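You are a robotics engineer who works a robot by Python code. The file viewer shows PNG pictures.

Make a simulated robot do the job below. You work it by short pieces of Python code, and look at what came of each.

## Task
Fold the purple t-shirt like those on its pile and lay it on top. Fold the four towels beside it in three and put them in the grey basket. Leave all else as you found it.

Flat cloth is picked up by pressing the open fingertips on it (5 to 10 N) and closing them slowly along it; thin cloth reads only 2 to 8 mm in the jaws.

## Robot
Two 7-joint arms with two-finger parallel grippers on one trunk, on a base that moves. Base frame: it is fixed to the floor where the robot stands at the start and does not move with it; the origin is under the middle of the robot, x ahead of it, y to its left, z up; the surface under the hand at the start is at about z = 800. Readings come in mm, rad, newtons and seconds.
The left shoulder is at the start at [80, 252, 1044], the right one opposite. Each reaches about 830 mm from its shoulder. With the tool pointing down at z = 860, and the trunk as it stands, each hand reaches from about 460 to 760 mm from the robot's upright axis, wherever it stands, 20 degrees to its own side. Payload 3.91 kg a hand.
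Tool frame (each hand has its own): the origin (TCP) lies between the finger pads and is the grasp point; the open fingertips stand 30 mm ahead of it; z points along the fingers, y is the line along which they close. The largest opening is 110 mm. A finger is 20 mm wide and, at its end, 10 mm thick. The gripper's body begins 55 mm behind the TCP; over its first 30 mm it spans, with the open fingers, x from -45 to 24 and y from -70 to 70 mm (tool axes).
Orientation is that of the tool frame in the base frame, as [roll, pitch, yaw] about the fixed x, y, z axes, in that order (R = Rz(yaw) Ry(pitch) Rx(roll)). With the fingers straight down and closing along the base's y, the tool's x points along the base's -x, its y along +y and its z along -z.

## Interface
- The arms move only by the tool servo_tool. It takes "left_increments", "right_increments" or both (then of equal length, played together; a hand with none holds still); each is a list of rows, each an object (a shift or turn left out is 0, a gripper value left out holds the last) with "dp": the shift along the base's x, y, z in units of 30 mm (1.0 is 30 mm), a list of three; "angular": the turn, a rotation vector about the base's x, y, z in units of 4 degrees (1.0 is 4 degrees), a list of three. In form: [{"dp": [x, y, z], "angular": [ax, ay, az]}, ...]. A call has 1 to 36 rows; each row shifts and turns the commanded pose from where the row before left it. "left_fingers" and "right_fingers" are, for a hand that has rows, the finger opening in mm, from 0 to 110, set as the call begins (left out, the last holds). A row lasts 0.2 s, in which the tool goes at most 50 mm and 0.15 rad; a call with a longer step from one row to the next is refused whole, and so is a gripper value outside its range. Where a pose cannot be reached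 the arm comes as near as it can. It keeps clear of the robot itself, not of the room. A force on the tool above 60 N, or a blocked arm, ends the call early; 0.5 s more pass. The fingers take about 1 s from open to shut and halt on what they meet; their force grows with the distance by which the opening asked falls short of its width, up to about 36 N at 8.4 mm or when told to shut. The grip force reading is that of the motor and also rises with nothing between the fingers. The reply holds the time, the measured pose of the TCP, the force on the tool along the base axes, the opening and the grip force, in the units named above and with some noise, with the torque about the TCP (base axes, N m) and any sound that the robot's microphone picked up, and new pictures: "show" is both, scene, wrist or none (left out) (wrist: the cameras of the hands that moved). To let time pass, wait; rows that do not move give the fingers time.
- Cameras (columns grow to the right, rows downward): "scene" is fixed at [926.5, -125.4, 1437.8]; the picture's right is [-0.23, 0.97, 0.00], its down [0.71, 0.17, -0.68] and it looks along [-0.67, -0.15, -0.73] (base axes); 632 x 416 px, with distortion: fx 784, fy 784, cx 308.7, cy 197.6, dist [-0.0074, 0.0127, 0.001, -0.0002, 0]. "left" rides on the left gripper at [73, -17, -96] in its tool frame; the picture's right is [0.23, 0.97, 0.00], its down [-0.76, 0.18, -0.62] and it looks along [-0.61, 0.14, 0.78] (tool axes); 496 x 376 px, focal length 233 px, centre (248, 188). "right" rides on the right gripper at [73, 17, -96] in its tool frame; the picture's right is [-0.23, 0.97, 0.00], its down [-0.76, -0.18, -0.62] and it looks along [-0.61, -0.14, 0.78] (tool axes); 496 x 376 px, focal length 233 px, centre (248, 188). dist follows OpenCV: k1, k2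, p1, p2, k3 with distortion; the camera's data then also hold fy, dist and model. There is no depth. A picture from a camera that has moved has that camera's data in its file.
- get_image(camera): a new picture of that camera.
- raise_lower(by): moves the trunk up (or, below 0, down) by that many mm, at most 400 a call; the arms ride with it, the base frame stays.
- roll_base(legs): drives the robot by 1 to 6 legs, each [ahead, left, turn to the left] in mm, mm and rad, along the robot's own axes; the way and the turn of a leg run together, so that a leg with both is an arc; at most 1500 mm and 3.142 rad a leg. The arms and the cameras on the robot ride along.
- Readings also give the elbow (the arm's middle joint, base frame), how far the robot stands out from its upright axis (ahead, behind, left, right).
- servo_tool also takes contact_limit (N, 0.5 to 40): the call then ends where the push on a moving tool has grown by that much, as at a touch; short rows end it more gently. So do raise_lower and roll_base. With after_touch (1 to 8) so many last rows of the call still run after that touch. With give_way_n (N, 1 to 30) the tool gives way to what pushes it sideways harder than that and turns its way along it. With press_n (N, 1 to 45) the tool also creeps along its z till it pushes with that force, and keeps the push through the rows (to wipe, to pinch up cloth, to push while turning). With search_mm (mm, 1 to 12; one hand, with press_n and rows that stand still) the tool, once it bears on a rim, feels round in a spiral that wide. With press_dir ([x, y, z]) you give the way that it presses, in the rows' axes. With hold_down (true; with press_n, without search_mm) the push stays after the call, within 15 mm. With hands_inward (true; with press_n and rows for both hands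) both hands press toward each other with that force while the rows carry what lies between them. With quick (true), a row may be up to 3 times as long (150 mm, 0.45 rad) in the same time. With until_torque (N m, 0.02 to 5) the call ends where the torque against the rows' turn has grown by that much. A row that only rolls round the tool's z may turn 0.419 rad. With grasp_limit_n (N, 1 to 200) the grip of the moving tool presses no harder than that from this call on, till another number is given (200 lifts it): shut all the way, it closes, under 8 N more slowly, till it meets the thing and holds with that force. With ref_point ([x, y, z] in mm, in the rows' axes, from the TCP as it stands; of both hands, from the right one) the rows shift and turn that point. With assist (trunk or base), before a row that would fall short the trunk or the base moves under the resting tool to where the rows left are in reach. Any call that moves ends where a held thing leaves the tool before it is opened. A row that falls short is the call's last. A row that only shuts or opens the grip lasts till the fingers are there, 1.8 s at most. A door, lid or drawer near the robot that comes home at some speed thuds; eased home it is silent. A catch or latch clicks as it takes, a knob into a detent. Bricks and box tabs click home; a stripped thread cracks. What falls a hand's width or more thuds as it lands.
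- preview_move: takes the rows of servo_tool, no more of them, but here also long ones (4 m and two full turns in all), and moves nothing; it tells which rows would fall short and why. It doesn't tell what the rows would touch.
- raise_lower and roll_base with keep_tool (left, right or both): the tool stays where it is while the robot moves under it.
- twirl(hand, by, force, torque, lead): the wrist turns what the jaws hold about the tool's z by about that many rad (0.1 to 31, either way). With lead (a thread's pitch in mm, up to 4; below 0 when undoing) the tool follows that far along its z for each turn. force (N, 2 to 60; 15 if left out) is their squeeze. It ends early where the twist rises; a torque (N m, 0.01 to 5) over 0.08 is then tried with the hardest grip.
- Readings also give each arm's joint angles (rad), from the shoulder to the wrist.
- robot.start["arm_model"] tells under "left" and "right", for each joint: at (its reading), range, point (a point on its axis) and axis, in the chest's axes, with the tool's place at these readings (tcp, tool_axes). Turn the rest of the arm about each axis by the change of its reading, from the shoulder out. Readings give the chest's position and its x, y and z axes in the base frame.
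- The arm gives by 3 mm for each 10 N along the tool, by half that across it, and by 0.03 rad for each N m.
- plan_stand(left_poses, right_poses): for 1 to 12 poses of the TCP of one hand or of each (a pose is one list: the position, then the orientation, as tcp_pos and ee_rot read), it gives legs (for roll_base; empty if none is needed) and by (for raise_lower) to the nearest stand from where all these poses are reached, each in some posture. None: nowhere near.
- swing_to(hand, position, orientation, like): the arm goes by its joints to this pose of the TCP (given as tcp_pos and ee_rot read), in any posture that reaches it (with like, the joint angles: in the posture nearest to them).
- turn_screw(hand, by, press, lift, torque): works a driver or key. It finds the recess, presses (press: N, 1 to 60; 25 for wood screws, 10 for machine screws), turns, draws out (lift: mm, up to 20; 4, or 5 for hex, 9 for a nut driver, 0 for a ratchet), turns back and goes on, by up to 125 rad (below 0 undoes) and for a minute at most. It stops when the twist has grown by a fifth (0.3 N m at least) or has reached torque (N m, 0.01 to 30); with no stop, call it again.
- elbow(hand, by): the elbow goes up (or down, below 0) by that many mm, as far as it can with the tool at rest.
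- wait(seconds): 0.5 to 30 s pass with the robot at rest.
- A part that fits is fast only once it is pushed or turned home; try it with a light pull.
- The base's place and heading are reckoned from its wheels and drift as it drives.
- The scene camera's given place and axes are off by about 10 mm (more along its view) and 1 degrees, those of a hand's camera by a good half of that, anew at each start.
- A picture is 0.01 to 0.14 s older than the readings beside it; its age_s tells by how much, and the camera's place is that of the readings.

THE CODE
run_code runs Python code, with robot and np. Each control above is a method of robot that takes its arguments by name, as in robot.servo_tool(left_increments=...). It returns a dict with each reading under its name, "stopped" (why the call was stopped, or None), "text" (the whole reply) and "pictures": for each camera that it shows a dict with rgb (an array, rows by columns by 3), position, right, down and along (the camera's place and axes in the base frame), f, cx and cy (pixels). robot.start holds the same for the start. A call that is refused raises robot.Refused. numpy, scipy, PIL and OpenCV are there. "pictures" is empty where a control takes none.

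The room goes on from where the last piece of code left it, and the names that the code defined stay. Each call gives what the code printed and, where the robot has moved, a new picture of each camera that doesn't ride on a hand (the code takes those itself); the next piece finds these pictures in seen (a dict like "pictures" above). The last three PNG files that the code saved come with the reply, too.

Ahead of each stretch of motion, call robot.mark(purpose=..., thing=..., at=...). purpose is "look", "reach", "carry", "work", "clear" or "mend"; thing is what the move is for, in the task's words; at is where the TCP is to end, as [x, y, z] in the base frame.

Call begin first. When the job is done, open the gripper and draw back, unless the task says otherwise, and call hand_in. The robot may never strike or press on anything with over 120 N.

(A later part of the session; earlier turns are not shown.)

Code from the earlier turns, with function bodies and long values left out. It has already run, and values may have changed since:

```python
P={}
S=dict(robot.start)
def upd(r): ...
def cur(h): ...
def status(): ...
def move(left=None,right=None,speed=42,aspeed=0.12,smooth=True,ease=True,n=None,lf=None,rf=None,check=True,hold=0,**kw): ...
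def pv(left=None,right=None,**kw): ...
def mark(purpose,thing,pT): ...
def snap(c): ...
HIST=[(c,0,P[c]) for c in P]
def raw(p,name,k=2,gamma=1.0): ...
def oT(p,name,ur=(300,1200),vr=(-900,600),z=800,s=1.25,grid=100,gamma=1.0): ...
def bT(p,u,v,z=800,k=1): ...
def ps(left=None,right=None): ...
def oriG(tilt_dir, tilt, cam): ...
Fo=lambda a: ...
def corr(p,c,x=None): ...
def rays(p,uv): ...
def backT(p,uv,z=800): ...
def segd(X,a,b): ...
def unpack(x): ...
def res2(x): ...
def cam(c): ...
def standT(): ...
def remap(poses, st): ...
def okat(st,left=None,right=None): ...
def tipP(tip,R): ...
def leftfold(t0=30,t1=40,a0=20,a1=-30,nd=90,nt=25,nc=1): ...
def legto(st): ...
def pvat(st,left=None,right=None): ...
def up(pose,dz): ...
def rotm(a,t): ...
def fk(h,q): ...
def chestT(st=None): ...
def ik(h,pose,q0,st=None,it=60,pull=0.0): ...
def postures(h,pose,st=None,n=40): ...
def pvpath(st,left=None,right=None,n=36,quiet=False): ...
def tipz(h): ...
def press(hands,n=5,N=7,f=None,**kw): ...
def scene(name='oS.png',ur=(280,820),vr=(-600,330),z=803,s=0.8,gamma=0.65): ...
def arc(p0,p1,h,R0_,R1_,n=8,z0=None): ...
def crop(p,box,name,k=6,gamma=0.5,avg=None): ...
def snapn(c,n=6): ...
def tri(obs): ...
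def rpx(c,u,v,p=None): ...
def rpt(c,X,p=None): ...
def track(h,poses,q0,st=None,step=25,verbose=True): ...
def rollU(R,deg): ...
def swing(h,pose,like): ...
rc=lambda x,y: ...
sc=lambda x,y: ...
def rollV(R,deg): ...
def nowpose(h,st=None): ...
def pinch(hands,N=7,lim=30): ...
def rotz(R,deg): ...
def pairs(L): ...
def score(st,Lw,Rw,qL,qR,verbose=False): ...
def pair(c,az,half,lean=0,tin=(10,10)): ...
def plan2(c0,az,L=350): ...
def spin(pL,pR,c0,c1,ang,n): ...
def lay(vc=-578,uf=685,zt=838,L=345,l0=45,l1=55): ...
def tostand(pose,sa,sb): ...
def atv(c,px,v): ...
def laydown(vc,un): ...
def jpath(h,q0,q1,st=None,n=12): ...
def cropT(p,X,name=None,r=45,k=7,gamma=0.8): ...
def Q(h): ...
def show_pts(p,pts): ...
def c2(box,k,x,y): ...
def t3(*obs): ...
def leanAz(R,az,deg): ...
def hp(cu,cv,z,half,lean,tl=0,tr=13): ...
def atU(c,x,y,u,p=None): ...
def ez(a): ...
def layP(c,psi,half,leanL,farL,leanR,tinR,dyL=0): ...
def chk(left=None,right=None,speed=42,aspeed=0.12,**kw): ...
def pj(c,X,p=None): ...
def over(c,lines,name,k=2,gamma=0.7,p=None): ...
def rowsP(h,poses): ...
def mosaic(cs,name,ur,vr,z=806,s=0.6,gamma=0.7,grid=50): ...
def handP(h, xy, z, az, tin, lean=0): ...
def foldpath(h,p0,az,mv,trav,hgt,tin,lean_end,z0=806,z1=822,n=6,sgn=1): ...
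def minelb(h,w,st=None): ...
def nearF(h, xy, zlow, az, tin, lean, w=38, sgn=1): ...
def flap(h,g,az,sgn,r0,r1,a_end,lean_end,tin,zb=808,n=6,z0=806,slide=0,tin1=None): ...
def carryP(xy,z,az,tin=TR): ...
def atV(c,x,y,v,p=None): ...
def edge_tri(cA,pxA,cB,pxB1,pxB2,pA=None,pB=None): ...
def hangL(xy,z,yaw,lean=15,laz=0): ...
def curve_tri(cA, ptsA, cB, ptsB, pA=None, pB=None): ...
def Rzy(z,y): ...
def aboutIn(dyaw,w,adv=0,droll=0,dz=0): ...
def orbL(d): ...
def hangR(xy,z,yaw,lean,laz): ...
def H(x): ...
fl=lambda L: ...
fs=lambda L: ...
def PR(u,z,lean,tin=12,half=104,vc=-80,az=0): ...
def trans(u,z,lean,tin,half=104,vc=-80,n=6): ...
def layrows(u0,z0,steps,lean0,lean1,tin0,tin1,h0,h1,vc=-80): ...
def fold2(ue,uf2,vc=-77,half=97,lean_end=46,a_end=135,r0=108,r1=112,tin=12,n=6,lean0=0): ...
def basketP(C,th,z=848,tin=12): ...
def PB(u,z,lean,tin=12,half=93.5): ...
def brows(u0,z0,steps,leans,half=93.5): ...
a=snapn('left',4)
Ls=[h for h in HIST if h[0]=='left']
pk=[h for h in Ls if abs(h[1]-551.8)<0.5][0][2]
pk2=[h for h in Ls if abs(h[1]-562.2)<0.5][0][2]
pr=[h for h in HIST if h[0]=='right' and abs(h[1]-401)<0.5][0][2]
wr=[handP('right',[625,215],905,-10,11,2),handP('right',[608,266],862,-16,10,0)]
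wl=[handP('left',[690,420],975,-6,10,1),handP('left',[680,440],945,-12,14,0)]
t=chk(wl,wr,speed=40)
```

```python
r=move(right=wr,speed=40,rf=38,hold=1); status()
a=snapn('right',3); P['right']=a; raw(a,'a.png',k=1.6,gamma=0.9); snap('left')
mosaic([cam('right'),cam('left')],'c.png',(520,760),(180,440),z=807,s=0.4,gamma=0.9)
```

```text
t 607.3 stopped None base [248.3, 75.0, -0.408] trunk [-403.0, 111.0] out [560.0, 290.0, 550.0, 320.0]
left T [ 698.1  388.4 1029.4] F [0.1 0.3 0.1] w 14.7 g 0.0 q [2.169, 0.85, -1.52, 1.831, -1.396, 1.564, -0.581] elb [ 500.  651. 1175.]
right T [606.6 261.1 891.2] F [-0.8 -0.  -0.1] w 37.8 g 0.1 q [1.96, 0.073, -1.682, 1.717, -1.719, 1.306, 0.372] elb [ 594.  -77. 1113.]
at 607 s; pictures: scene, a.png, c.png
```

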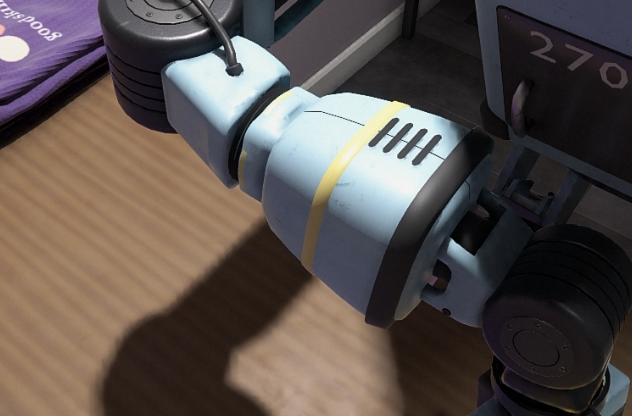

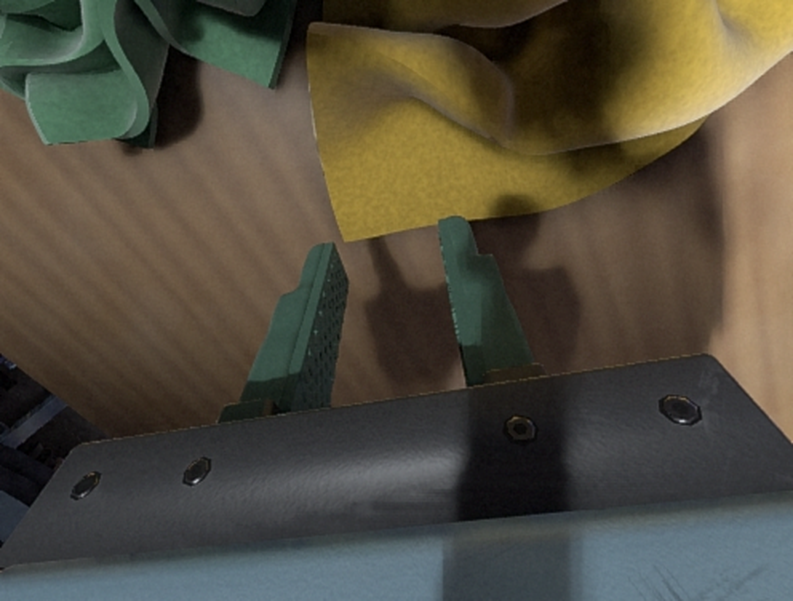

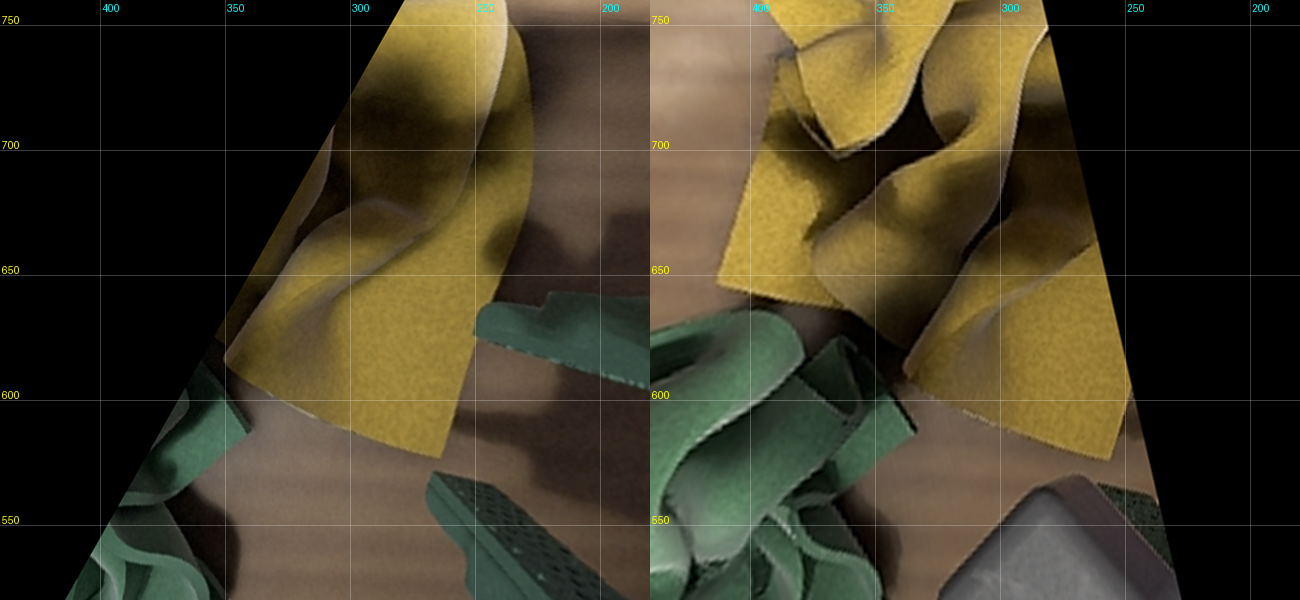

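```python
r=move(right=[handP('right',[610,274],835,-16,10),handP('right',[610,274],810,-16,10)],speed=22)
r=pinch(['right'],N=8,lim=200)
mark('carry','yellow towel',[590,190,850])
wr=[handP('right',[604,250],818,-14,10),handP('right',[592,190],820,-10,10)]
wl=[handP('left',[690,372],950,-6,11,0),handP('left',[675,345],895,-10,12,0)]
t=chk(wl,wr,speed=26); print(t[:300])
if S['right_width']>2 and 'every' in t:
    r=move(wl,wr,speed=26,lf=38,hold=1); status()
    a=snapn('left',3); P['left']=a; raw(a,'a.png',k=1.6,gamma=0.9); snap('right')
    mosaic([cam('left'),cam('right')],'c.png',(520,800),(130,440),z=807,s=0.45,gamma=0.9)
```

```text
press None [('right', array([609.9, 274.5, 806. ]), array([-1.9, -1.3,  8.8]), 37.8, 0.1)]
press None [('right', array([610.4, 274.8, 805.8]), array([0.1, 0.1, 8. ]), 4.1, 36.0)]
every row is in reach
t 613.6 stopped None base [248.4, 75.0, -0.408] trunk [-403.0, 111.0] out [540.0, 290.0, 540.0, 380.0]
left T [676.  351.1 924. ] F [0.1 0.1 0.1] w 37.7 g 0.0 q [1.955, 0.82, -1.564, 1.892, -1.508, 1.375, -0.691] elb [ 508.  645. 1121.]
right T [591.1 184.3 846.4] F [-0.5  0.1 -0.3] w 4.1 g 36.2 q [1.899, 0.295, -1.763, 1.927, -1.82, 1.237, 0.286] elb [ 584. -150. 1091.]
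at 614 s; pictures: scene, a.png, c.png
```

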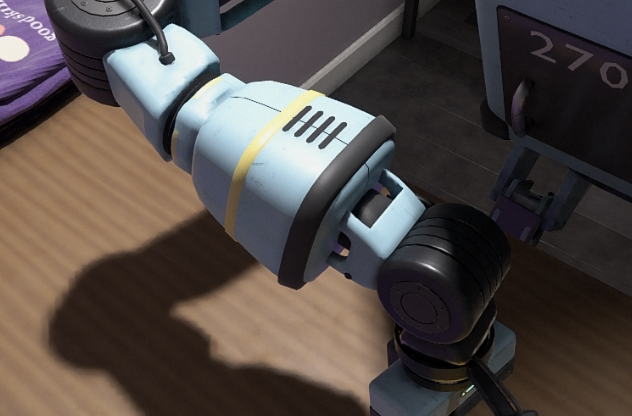

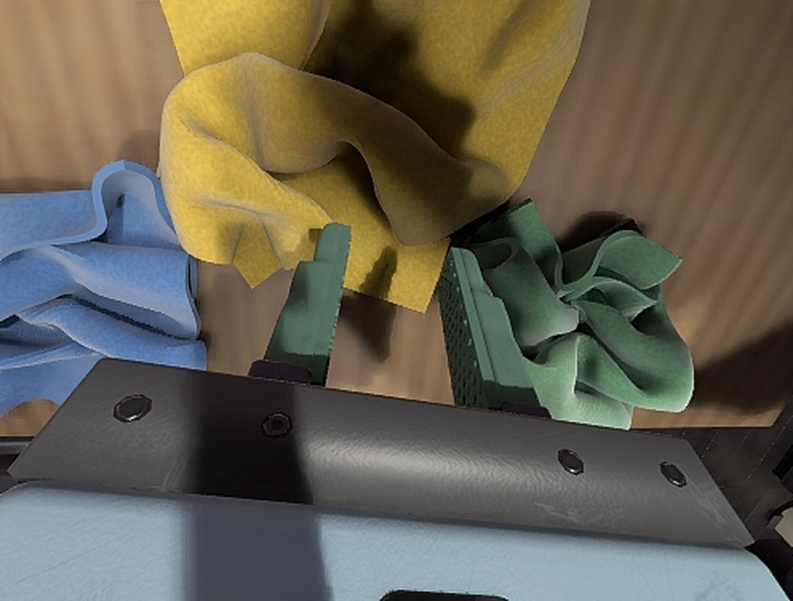

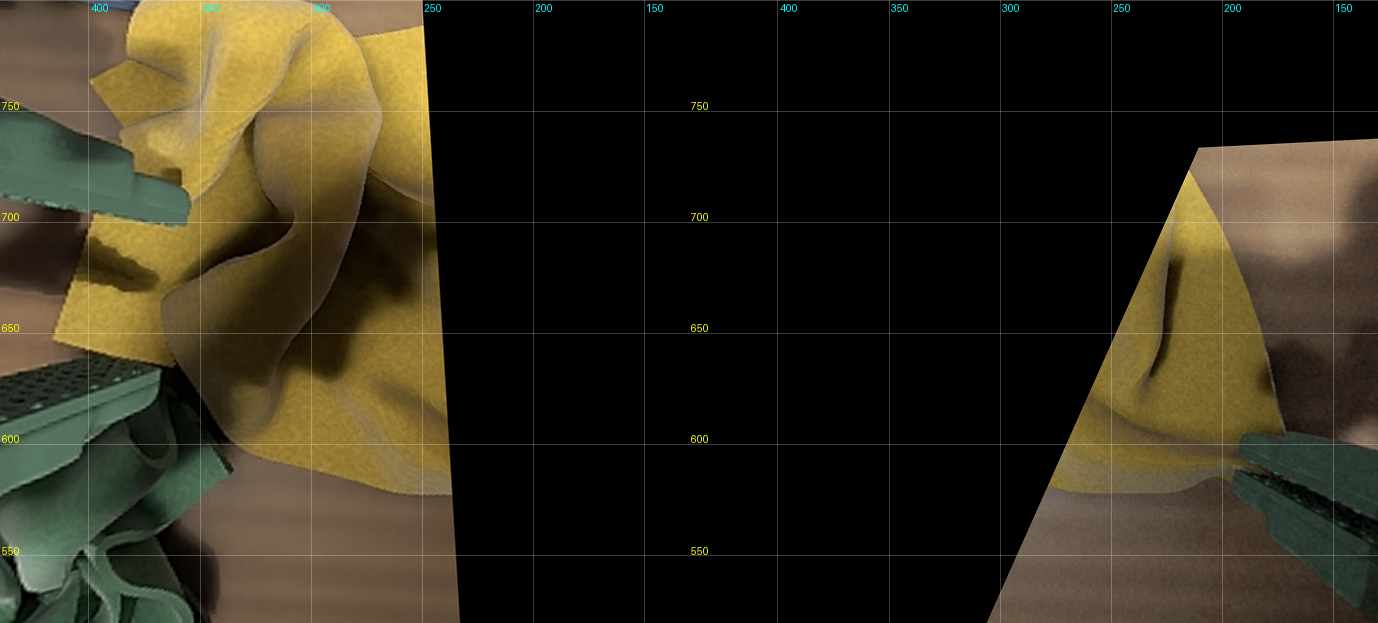

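```python
mark('reach','yellow towel',[676,395,836])
r=move(left=[handP('left',[678,385],862,-14,10),handP('left',[676,389],835,-14,10)],speed=24,hold=1)
snap('left'); raw(P['left'],'a.png',k=1.6,gamma=0.8)
r=move(left=[handP('left',[676,389],811,-14,10)],speed=14)
snap('left'); raw(P['left'],'b.png',k=1.6,gamma=0.8)
```

```text
at 616 s; pictures: scene, a.png, b.png
```

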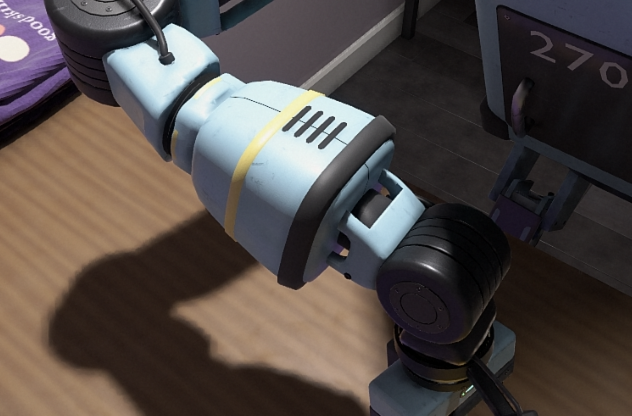

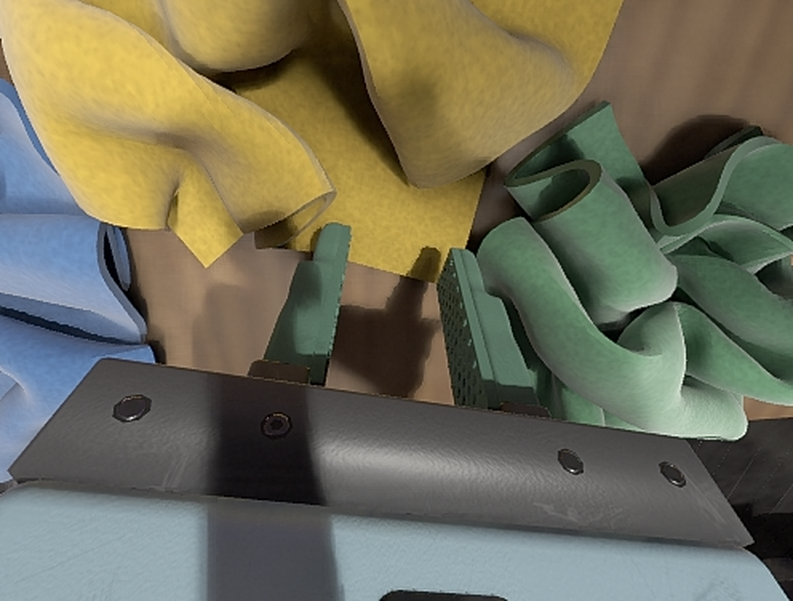

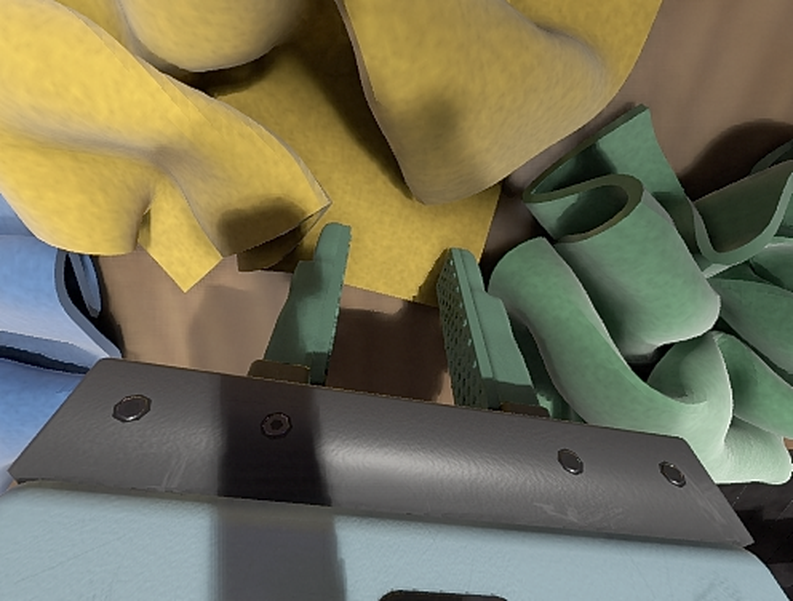

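```python
r=pinch(['left'],N=8,lim=200)
mark('work','yellow towel',[640,230,1100])
wl=[handP('left',[672,388],850,-13,10),handP('left',[660,392],940,-8,11,2),handP('left',[648,398],1020,-3,12,4),handP('left',[640,402],1072,0,12,5)]
wr=[handP('right',[600,178],850,-9,10),handP('right',[620,130],940,-6,11,2),handP('right',[635,80],1020,-2,12,4),handP('right',[640,58],1072,0,12,5)]
t=chk(wl,wr,speed=36); print(t[:300])
if S['left_width']>2 and 'every' in t:
    r=move(wl,wr,speed=34,hold=3); status()
    for c in ['scene','left','right']: snap(c)
    raw(P['right'],'a.png',k=1.4,gamma=0.8); raw(P['left'],'b.png',k=1.4,gamma=0.8)
```

```text
press None [('left', array([676. , 388.6, 806.7]), array([-1.6,  1.2,  9. ]), 37.7, 0.1)]
press None [('left', array([676.2, 388.3, 807.1]), array([-1.1,  1. ,  8.5]), 4.1, 36.0)]
every row is in reach
t 621.9 stopped None base [248.4, 75.0, -0.408] trunk [-403.0, 111.0] out [490.0, 290.0, 590.0, 510.0]
left T [ 637.1  408.3 1098.1] F [-0.  -0.7 -0.3] w 3.9 g 36.1 q [2.255, 1.016, -1.384, 2.025, -1.253, 1.632, -0.522] elb [ 455.  689. 1190.]
right T [ 637.6   52.4 1100.9] F [-0.9  0.9 -0.4] w 4.1 g 36.0 q [2.295, 0.696, -1.426, 1.986, -1.285, 1.539, -0.246] elb [ 526. -273. 1216.]
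at 622 s; pictures: scene, a.png, b.png
```

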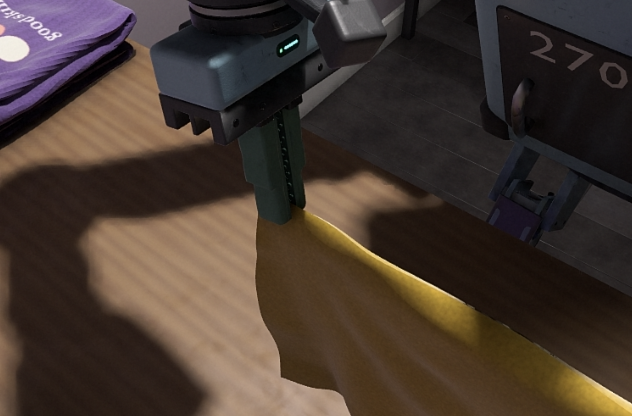

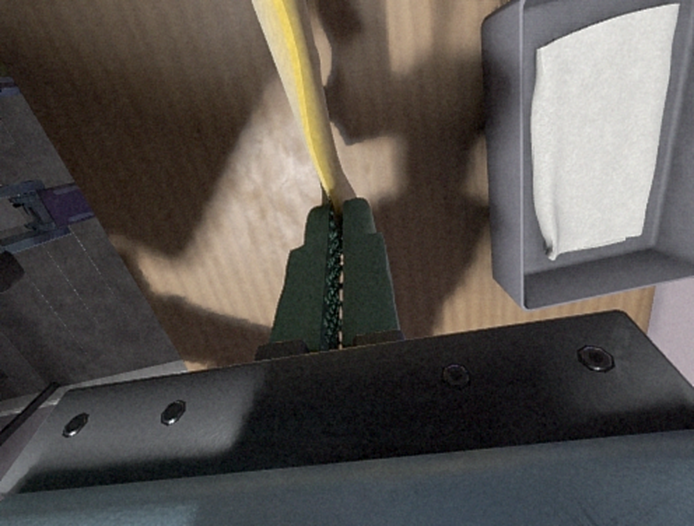

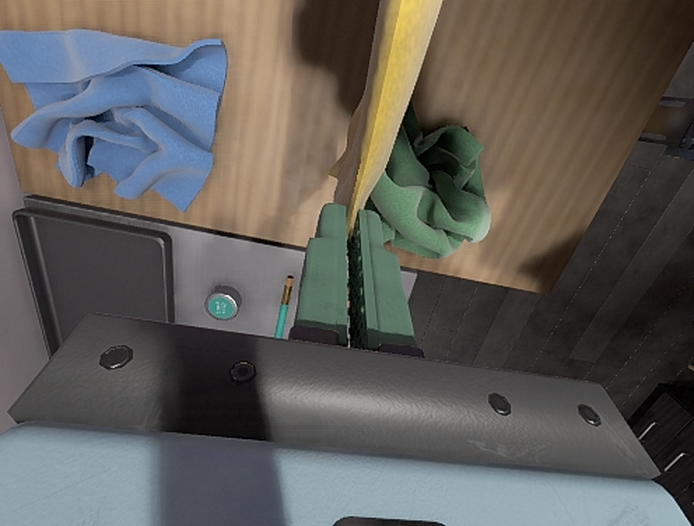

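```python
r=upd(robot.roll_base(legs=[legto((150,-10,0))])); print(standT(),tipz('left'),tipz('right'))
W=[PR(680,1045,8,12,171.5,54),PR(738,1018,10,12,171.5,54)]
t=chk([a for a,b in W],[b for a,b in W],speed=26); print(t[:200])
r=move([a for a,b in W],[b for a,b in W],speed=24,hold=5); status()
for c in ['scene','left','right']: snap(c)
raw(P['right'],'a.png',k=1.4,gamma=0.8); raw(P['left'],'b.png',k=1.4,gamma=0.8)
```

```text
(np.float64(149.82552450736765), np.float64(-8.022605941473781), np.float64(-0.048565379876832036)) [ 591.41595827  225.91473295 1068.74964252] [ 591.91196262 -117.49850602 1071.30946416]
every row is in reach
t 629.8 stopped None base [134.1, -67.2, -0.411] trunk [-404.0, 111.0] out [630.0, 290.0, 540.0, 470.0]
left T [ 733.3  231.8 1046.2] F [ 0.  -1.3 -0.1] w 3.9 g 35.8 q [2.133, 0.791, -1.457, 1.559, -1.47, 1.491, -0.812] elb [ 466.  461. 1170.]
right T [ 732.3 -123.5 1047.2] F [-0.6  1.7 -0.5] w 4.1 g 36.5 q [2.175, 0.536, -1.515, 1.524, -1.484, 1.438, -0.588] elb [ 511. -403. 1186.]
at 630 s; pictures: scene, a.png, b.png
```

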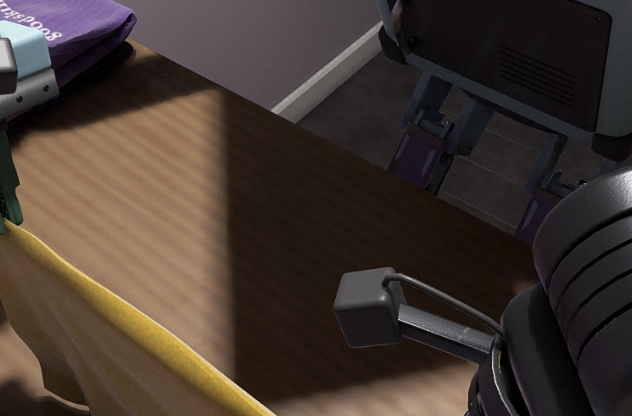

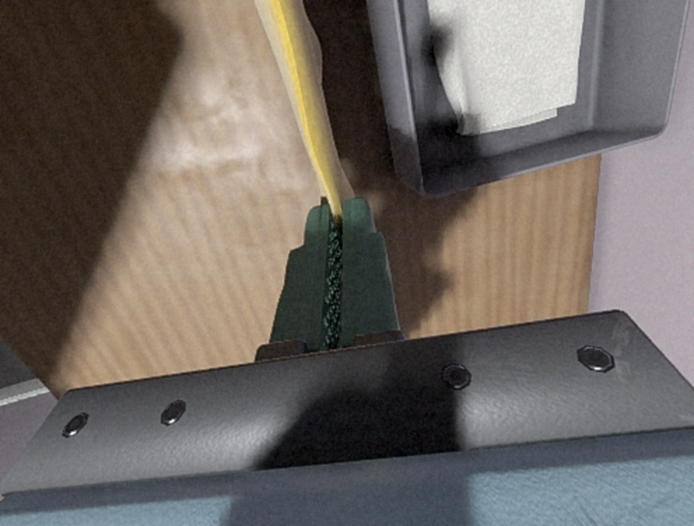

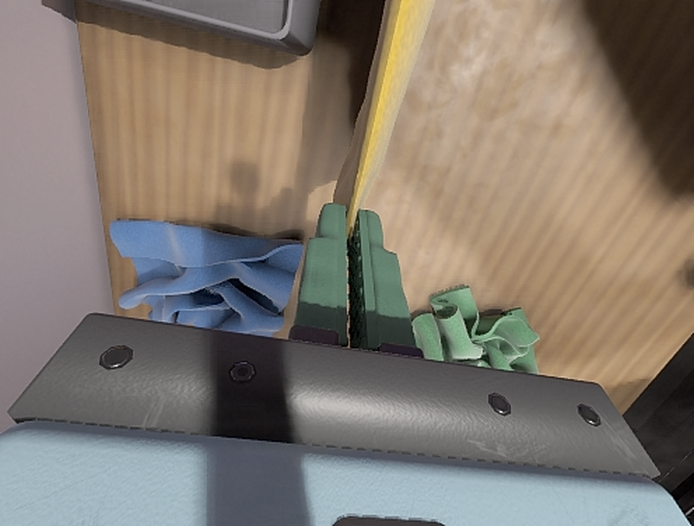

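```python
def prows(u0,z0,steps,leans,half,vc,tin=12):
    u,z=u0,z0; L=[];R=[]
    for (du,dz),ln in zip(steps,leans):
        u+=du; z+=dz; a,b=PR(u,z,ln,tin,half,vc); L.append(a); R.append(b)
    return dict(left_increments=rowsP('left',L),right_increments=rowsP('right',R))
rows=prows(738,1018,[(-55,-8),(-60,-38),(-50,-56),(-40,-52),(-28,-34),(-15,-13),(-6,-4)],[10,10,8,6,4,2,0],170,54,11)
print(robot.preview_move(**rows)['text'][:200])
mark('work','yellow towel',[484,54,842])
r=upd(robot.servo_tool(**rows,quick=True)); status()
for c in ['scene','left','right']: snap(c)
mosaic([cam('scene'),cam('left'),cam('right')],'c.png',(400,820),(-200,320),z=807,s=1.0)
```

```text
every row is in reach
t 632.8 stopped None base [134.1, -67.2, -0.411] trunk [-404.0, 111.0] out [400.0, 290.0, 610.0, 530.0]
left T [483.4 229.8 844.1] F [0.8 0.2 1.4] w 3.9 g 36.4 q [1.777, 1.178, -1.716, 2.389, -1.864, 1.203, -0.339] elb [ 361.  542. 1097.]
right T [ 484.3 -121.7  842.6] F [-0.4  0.4  0.1] w 4.1 g 36.0 q [1.84, 0.744, -1.78, 2.325, -1.92, 1.232, 0.051] elb [ 472. -462. 1083.]
at 633 s; pictures: scene, c.png
```

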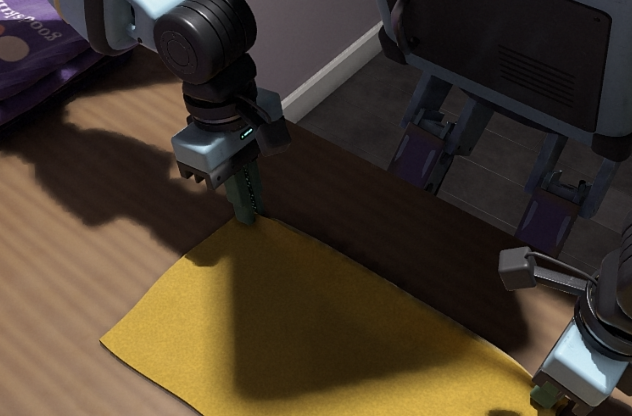

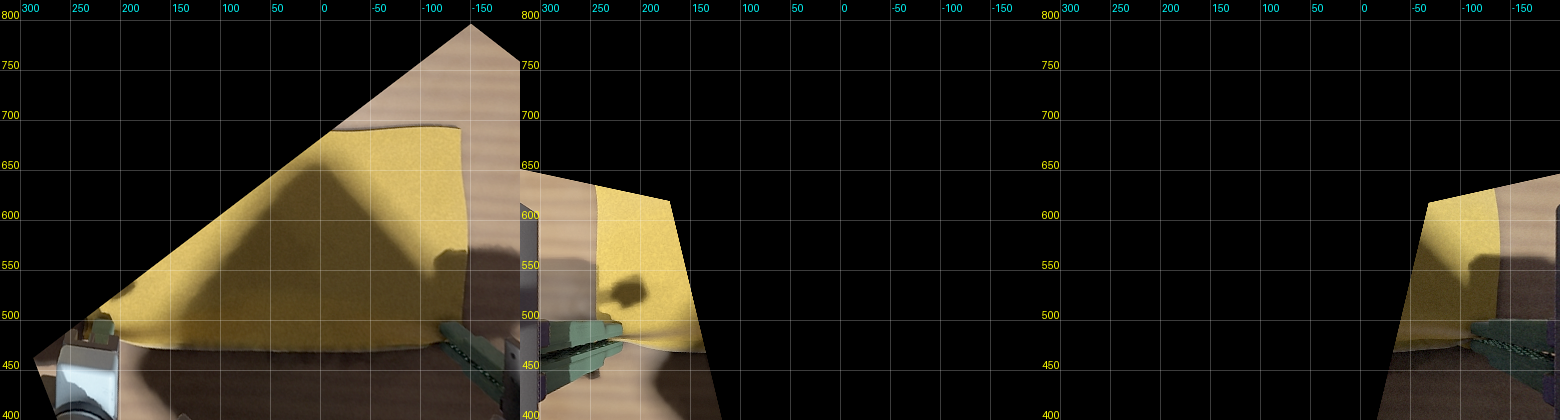

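```python
W=[PR(478,835,-4,11,170,54),PR(470,852,-10,11,170,54),PR(473,838,-14,11,170,54),PR(488,822,-12,11,170,54),PR(500,812,-4,11,170,54)]
rows=dict(left_increments=rowsP('left',[W[0][0],W[1][0],W[1][0]]+[a for a,b in W[2:]]),right_increments=rowsP('right',[W[0][1],W[1][1],W[1][1]]+[b for a,b in W[2:]]))
print(robot.preview_move(**rows)['text'][:200])
r=upd(robot.servo_tool(**rows)); status()
for c in ['scene','left','right']: snap(c)
mosaic([cam('scene'),cam('left'),cam('right')],'c.png',(400,820),(-200,320),z=807,s=1.0); crop(P['scene'],(150,150,632,416),'a.png',k=2.4,gamma=0.7)
```

```text
every row is in reach
t 634.6 stopped None base [134.1, -67.2, -0.411] trunk [-404.0, 111.0] out [420.0, 290.0, 600.0, 520.0]
left T [502.  229.1 842. ] F [-1.6  0.5  6. ] w 4.2 g 35.4 q [1.773, 1.122, -1.677, 2.271, -1.726, 1.241, -0.419] elb [ 377.  533. 1093.]
right T [ 502.1 -120.9  842.1] F [-1.8  0.3  3. ] w 4.1 g 36.1 q [1.848, 0.731, -1.759, 2.224, -1.787, 1.218, -0.052] elb [ 475. -459. 1086.]
at 635 s; pictures: scene, c.png, a.png
```

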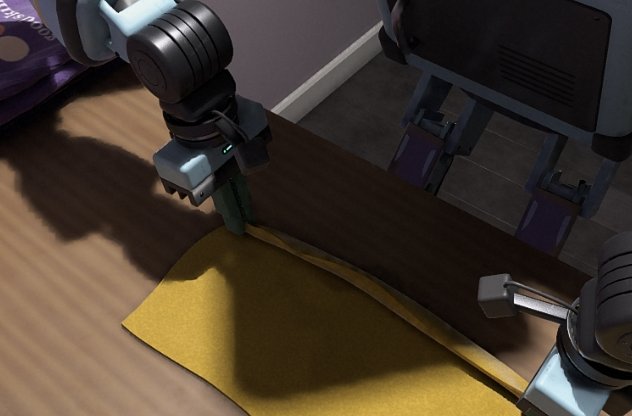

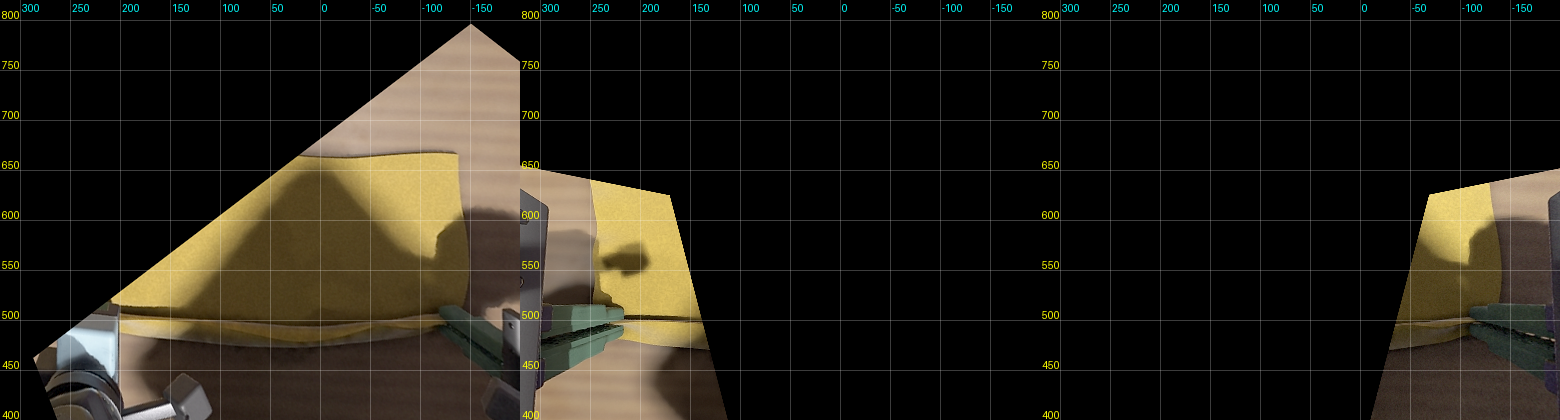

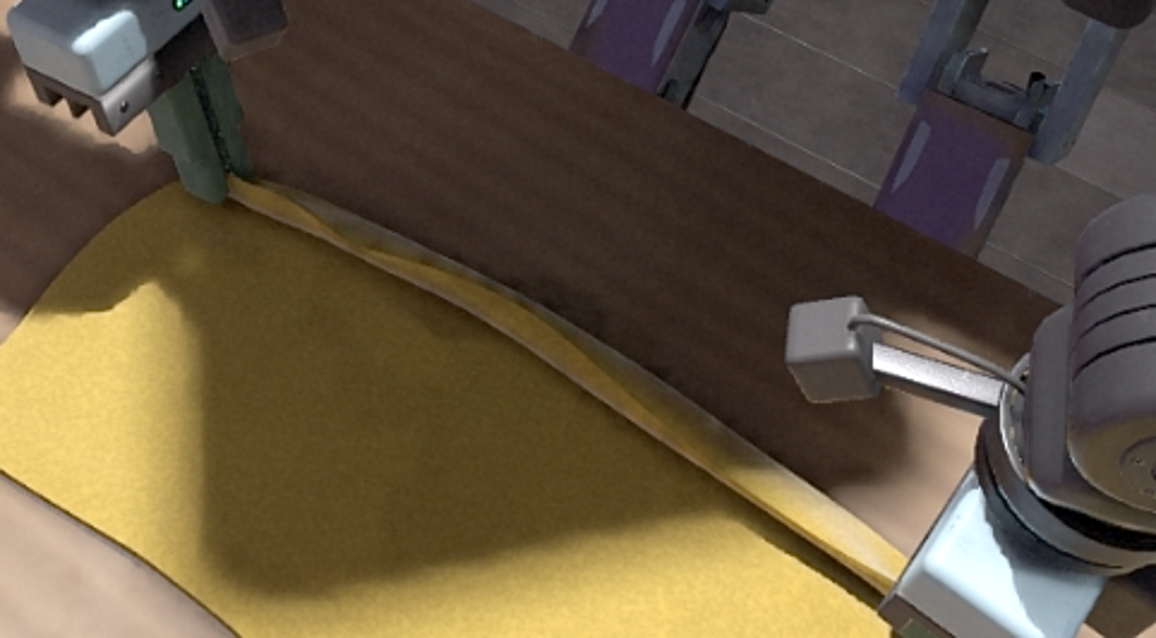

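```python
r=press(['left','right'],n=6,N=4,f=84)
for c in ['scene','left','right']: snap(c)
mosaic([cam('scene'),cam('left'),cam('right')],'c.png',(400,820),(-200,320),z=807,s=1.0); crop(P['scene'],(150,150,632,416),'a.png',k=2.4,gamma=0.7)
```

```text
press None [('left', array([499.9, 224.1, 810.3]), array([-0.4,  0. ,  3.5]), 83.9, 0.1), ('right', array([ 500.2, -115.9,  809.3]), array([-0.9,  0.1,  4.3]), 83.9, 0.1)]
at 637 s; pictures: scene, c.png, a.png
```

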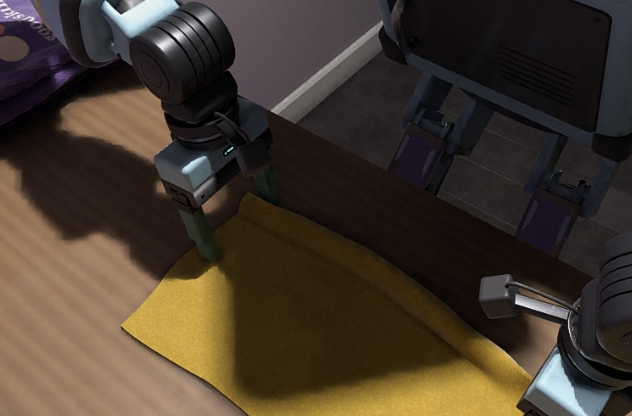

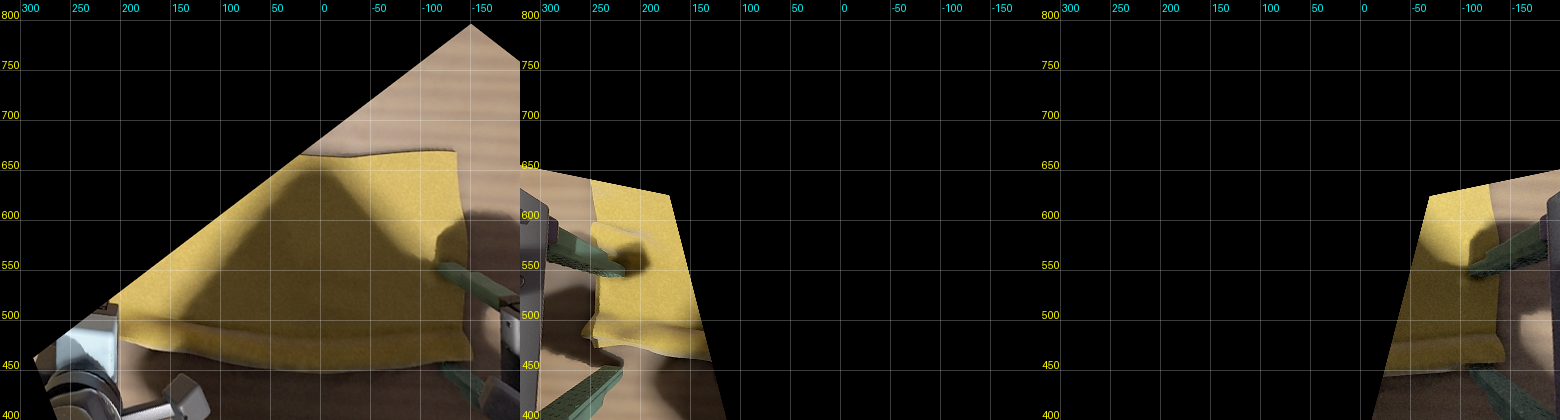

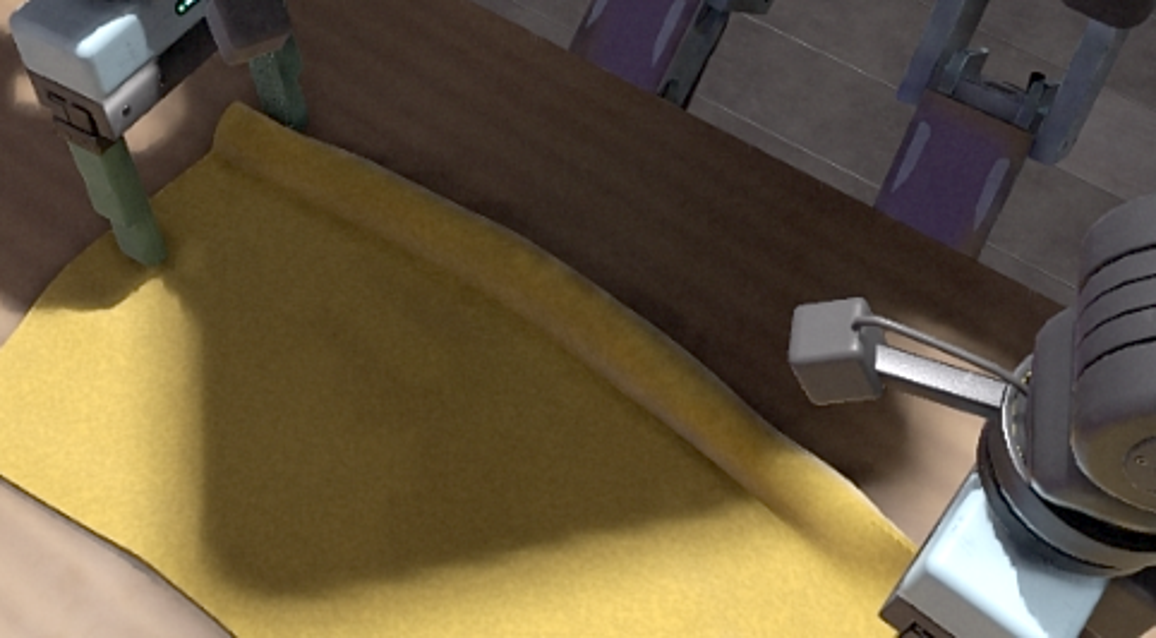

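```python
mark('reach','yellow towel',[555,-14,885])
wl=[handP('left',[500,224],845,0,11,-4),handP('left',[485,130],880,40,9,0),handP('left',[463,-18],858,90,5,0)]
wr=[handP('right',[502,-116],845,0,11,-4),handP('right',[590,-80],880,40,11,0),handP('right',[648,-11],858,90,11,0)]
t=chk(wl,wr,speed=40,aspeed=0.14); print(t[:400])
if 'every' in t:
    r=move(wl,wr,speed=40,aspeed=0.14,lf=38,rf=38,hold=1); status()
    for c in ['scene','left','right']: snap(c)
    mosaic([cam('scene'),cam('left'),cam('right')],'c.png',(400,720),(-200,160),z=807,s=0.7); raw(P['left'],'a.png',k=1.6,gamma=0.8)
```

```text
every row is in reach
t 640.1 stopped None base [134.1, -67.2, -0.411] trunk [-404.0, 111.0] out [600.0, 290.0, 350.0, 340.0]
left T [460.6 -18.7 887. ] F [ 0.2  0.4 -0.2] w 37.8 g 0.1 q [1.775, 0.18, -1.585, 2.152, -1.895, 1.691, 1.955] elb [ 534.  276. 1057.]
right T [653.9 -11.1 886. ] F [-0.7  0.1 -0.2] w 37.9 g 0.0 q [1.937, 0.159, -1.644, 1.325, -1.464, 1.539, -1.979] elb [ 544. -281. 1108.]
at 640 s; pictures: scene, c.png, a.png
```

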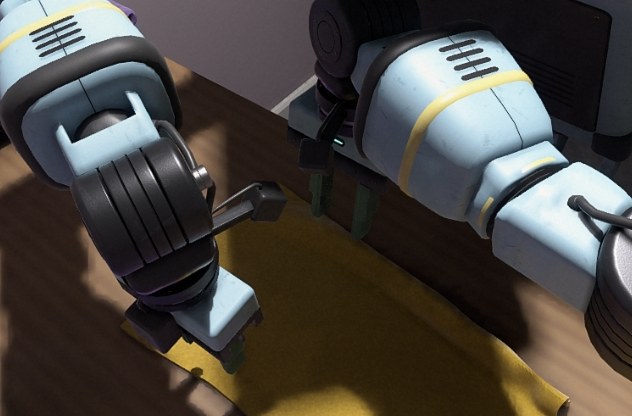

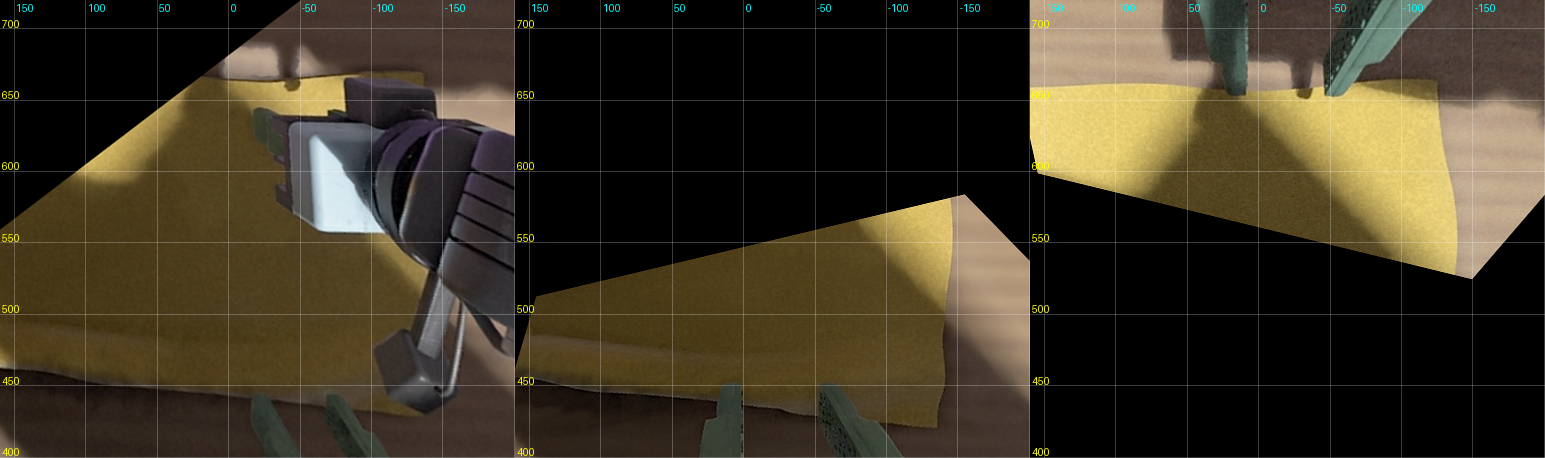

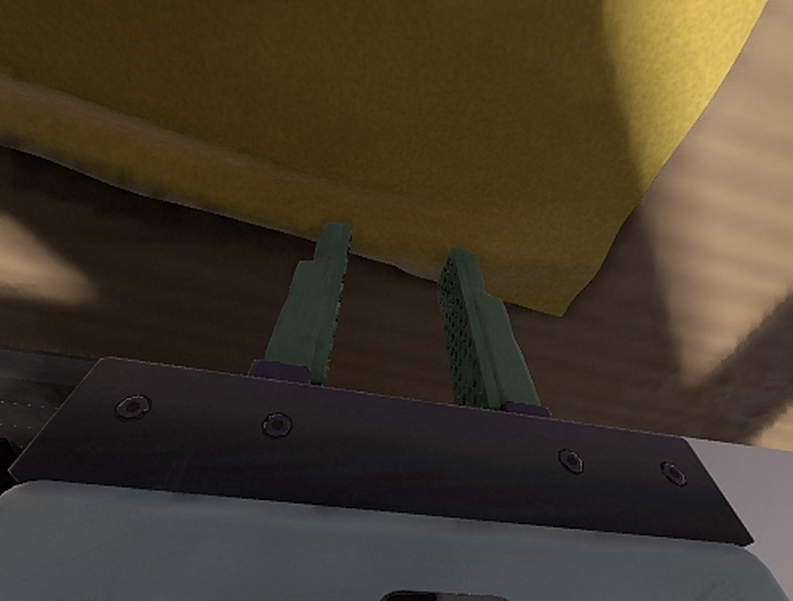

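```python
r=move([handP('left',[455,-17],826,90,6),handP('left',[442,-17],811,90,6)],[handP('right',[639,-7],826,90,11),handP('right',[637,-7],811,90,11)],speed=16)
mark('work','yellow towel',[540,-12,836])
r=pinch(['left','right'],N=8,lim=200); status()
for c in ['scene','left','right']: snap(c)
mosaic([cam('scene'),cam('left'),cam('right')],'c.png',(400,720),(-200,160),z=807,s=0.7); raw(P['left'],'a.png',k=1.6,gamma=0.7)
```

```text
press None [('left', array([442.3, -17.2, 807.7]), array([1.5, 0.6, 7.8]), 37.8, 0.0), ('right', array([637. ,  -7.1, 806.6]), array([-1. , -1. ,  8.9]), 37.9, 0.5)]
press None [('left', array([442.1, -17.2, 807.7]), array([-0. , -0.4,  7.6]), 4.8, 35.5), ('right', array([636.5,  -6. , 806.4]), array([-1.9,  0.3,  8.4]), 3.1, 35.8)]
t 645.1 stopped None base [134.1, -67.2, -0.411] trunk [-404.0, 111.0] out [590.0, 290.0, 350.0, 340.0]
left T [439.1 -17.  837.5] F [-0.  -0.4  7.6] w 4.8 g 35.5 q [1.686, 0.175, -1.696, 2.166, -2.049, 1.649, 1.997] elb [ 524.  275. 1025.]
right T [642.1  -5.9 835.9] F [-1.9  0.3  8.4] w 3.1 g 35.8 q [1.857, 0.141, -1.686, 1.314, -1.525, 1.468, -1.972] elb [ 541. -275. 1080.]
at 645 s; pictures: scene, c.png, a.png
```

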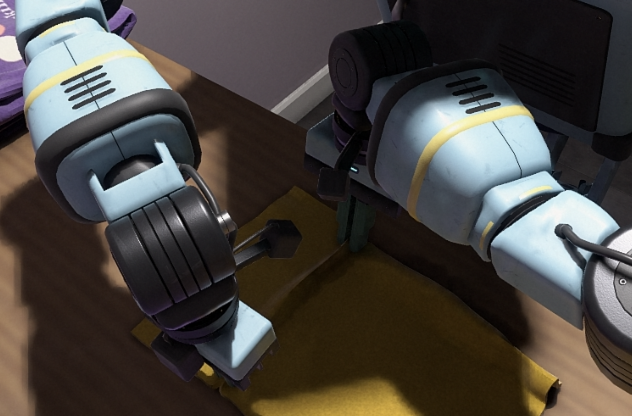

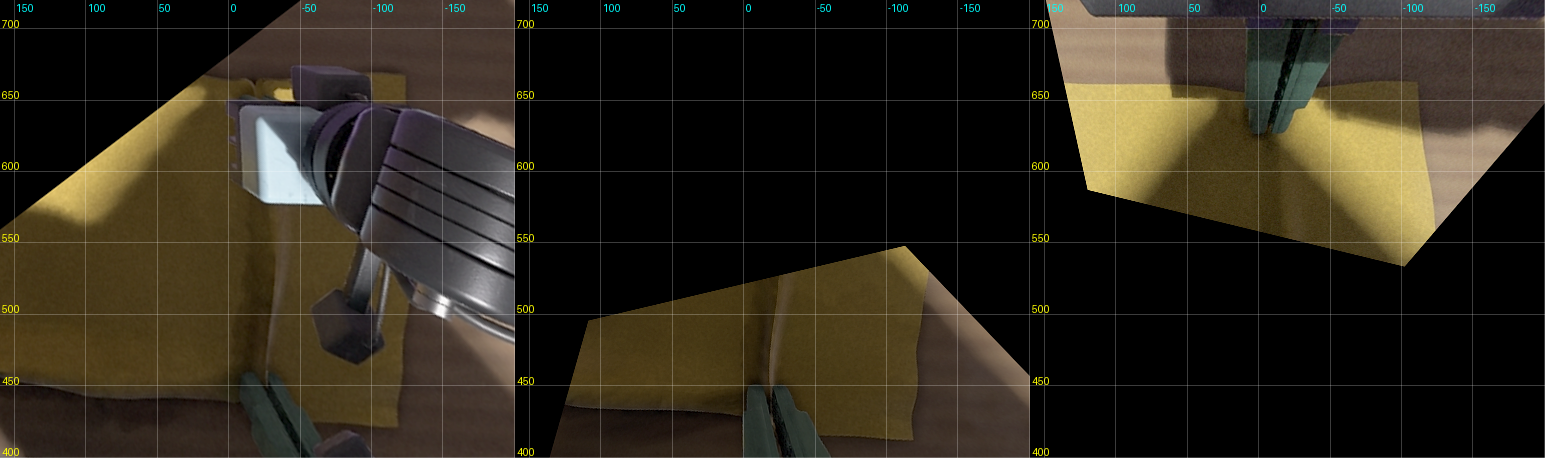

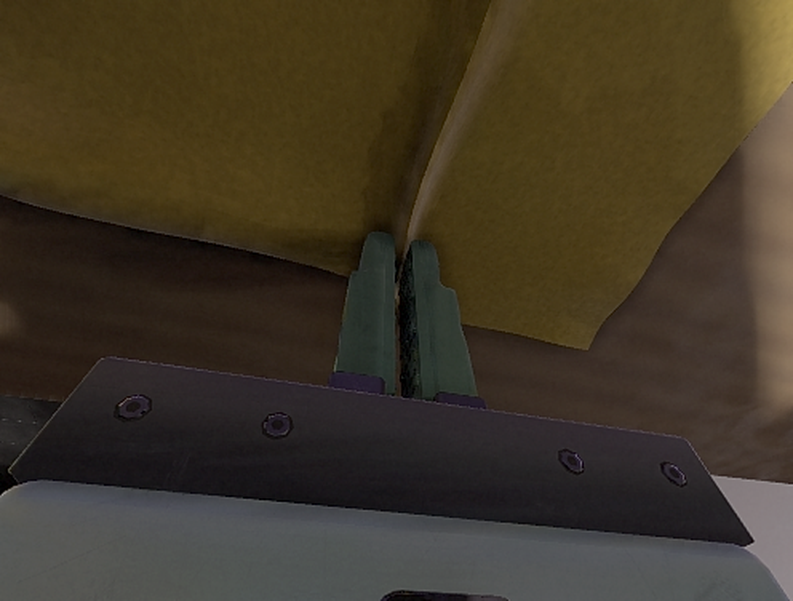

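```python
mark('carry','yellow towel',[850,-12,1110])
def PA(c,z,az,lean=0,tin=12,half=97.5):
    e=ez(az+90)[:2]; c=np.array(c,float)
    return handP('left',c+e*half,z,az,tin,lean),handP('right',c-e*half,z,az,tin,lean)
wl=[handP('left',[443,-14],860,89,7)]; wr=[handP('right',[637,-3],860,89,11)]
for c,z,az,ln in (((552,0),960,86,0),((580,0),1070,70,0),((620,-4),1140,35,4),((660,-8),1166,0,10)):
    a,b=PA(c,z,az,ln,11,97.5); wl.append(a); wr.append(b)
t=chk(wl,wr,speed=36,aspeed=0.12); print(t[:300])
if 'every' in t:
    r=move(wl,wr,speed=36,aspeed=0.12,hold=3); status()
    for c in ['scene','left','right']: snap(c)
    raw(P['right'],'a.png',k=1.3,gamma=0.7); raw(P['left'],'b.png',k=1.3,gamma=0.7); raw(P['scene'],'c.png',k=1.6,gamma=0.7)
```

```text
left hand would fall short: row 9 (row 9: the arm would meet the robot's body; short by 11.0 mm and 0.035 rad; another posture of the arm reaches the last pose; with assist the robot looks for a place from which the rows are in reach)
at 645 s; pictures: scene
```

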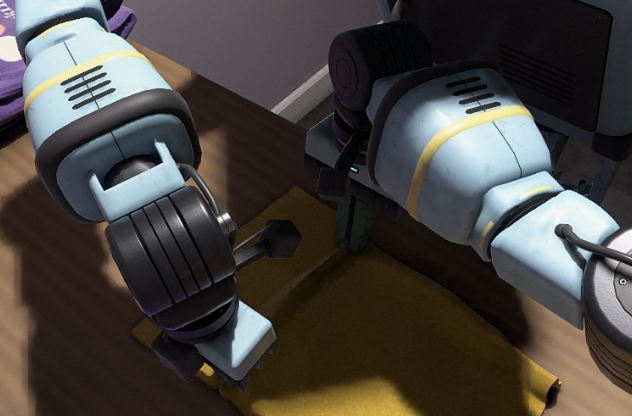

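```python
wl=[handP('left',[446,-14],860,89,7)]; wr=[handP('right',[640,-3],860,89,11)]
for c,z,az,ln in (((575,6),960,84,0),((618,6),1070,62,0),((645,-2),1140,30,4),((665,-8),1166,0,10)):
    a,b=PA(c,z,az,ln,11,97.5); wl.append(a); wr.append(b)
t=chk(wl,wr,speed=36,aspeed=0.12); print(t[:300])
if 'every' in t:
    r=move(wl,wr,speed=36,aspeed=0.12,hold=3); status()
    for c in ['scene','left','right']: snap(c)
    raw(P['right'],'a.png',k=1.3,gamma=0.7); raw(P['left'],'b.png',k=1.3,gamma=0.7); raw(P['scene'],'c.png',k=1.6,gamma=0.7)
```

```text
every row is in reach
t 649.6 stopped None base [134.1, -67.2, -0.411] trunk [-404.0, 111.0] out [560.0, 290.0, 460.0, 470.0]
left T [ 659.5   95.  1192.4] F [-0.1 -3.6 -0.5] w 4.1 g 35.8 q [2.33, 0.497, -1.262, 1.595, -1.358, 1.751, -0.408] elb [ 502.  380. 1240.]
right T [ 660.7 -111.9 1192.4] F [-0.5  3.8 -0.4] w 2.8 g 35.4 q [2.457, 0.532, -1.445, 1.595, -1.251, 1.637, -0.447] elb [ 486. -401. 1269.]
at 650 s; pictures: scene, a.png, b.png, c.png
```

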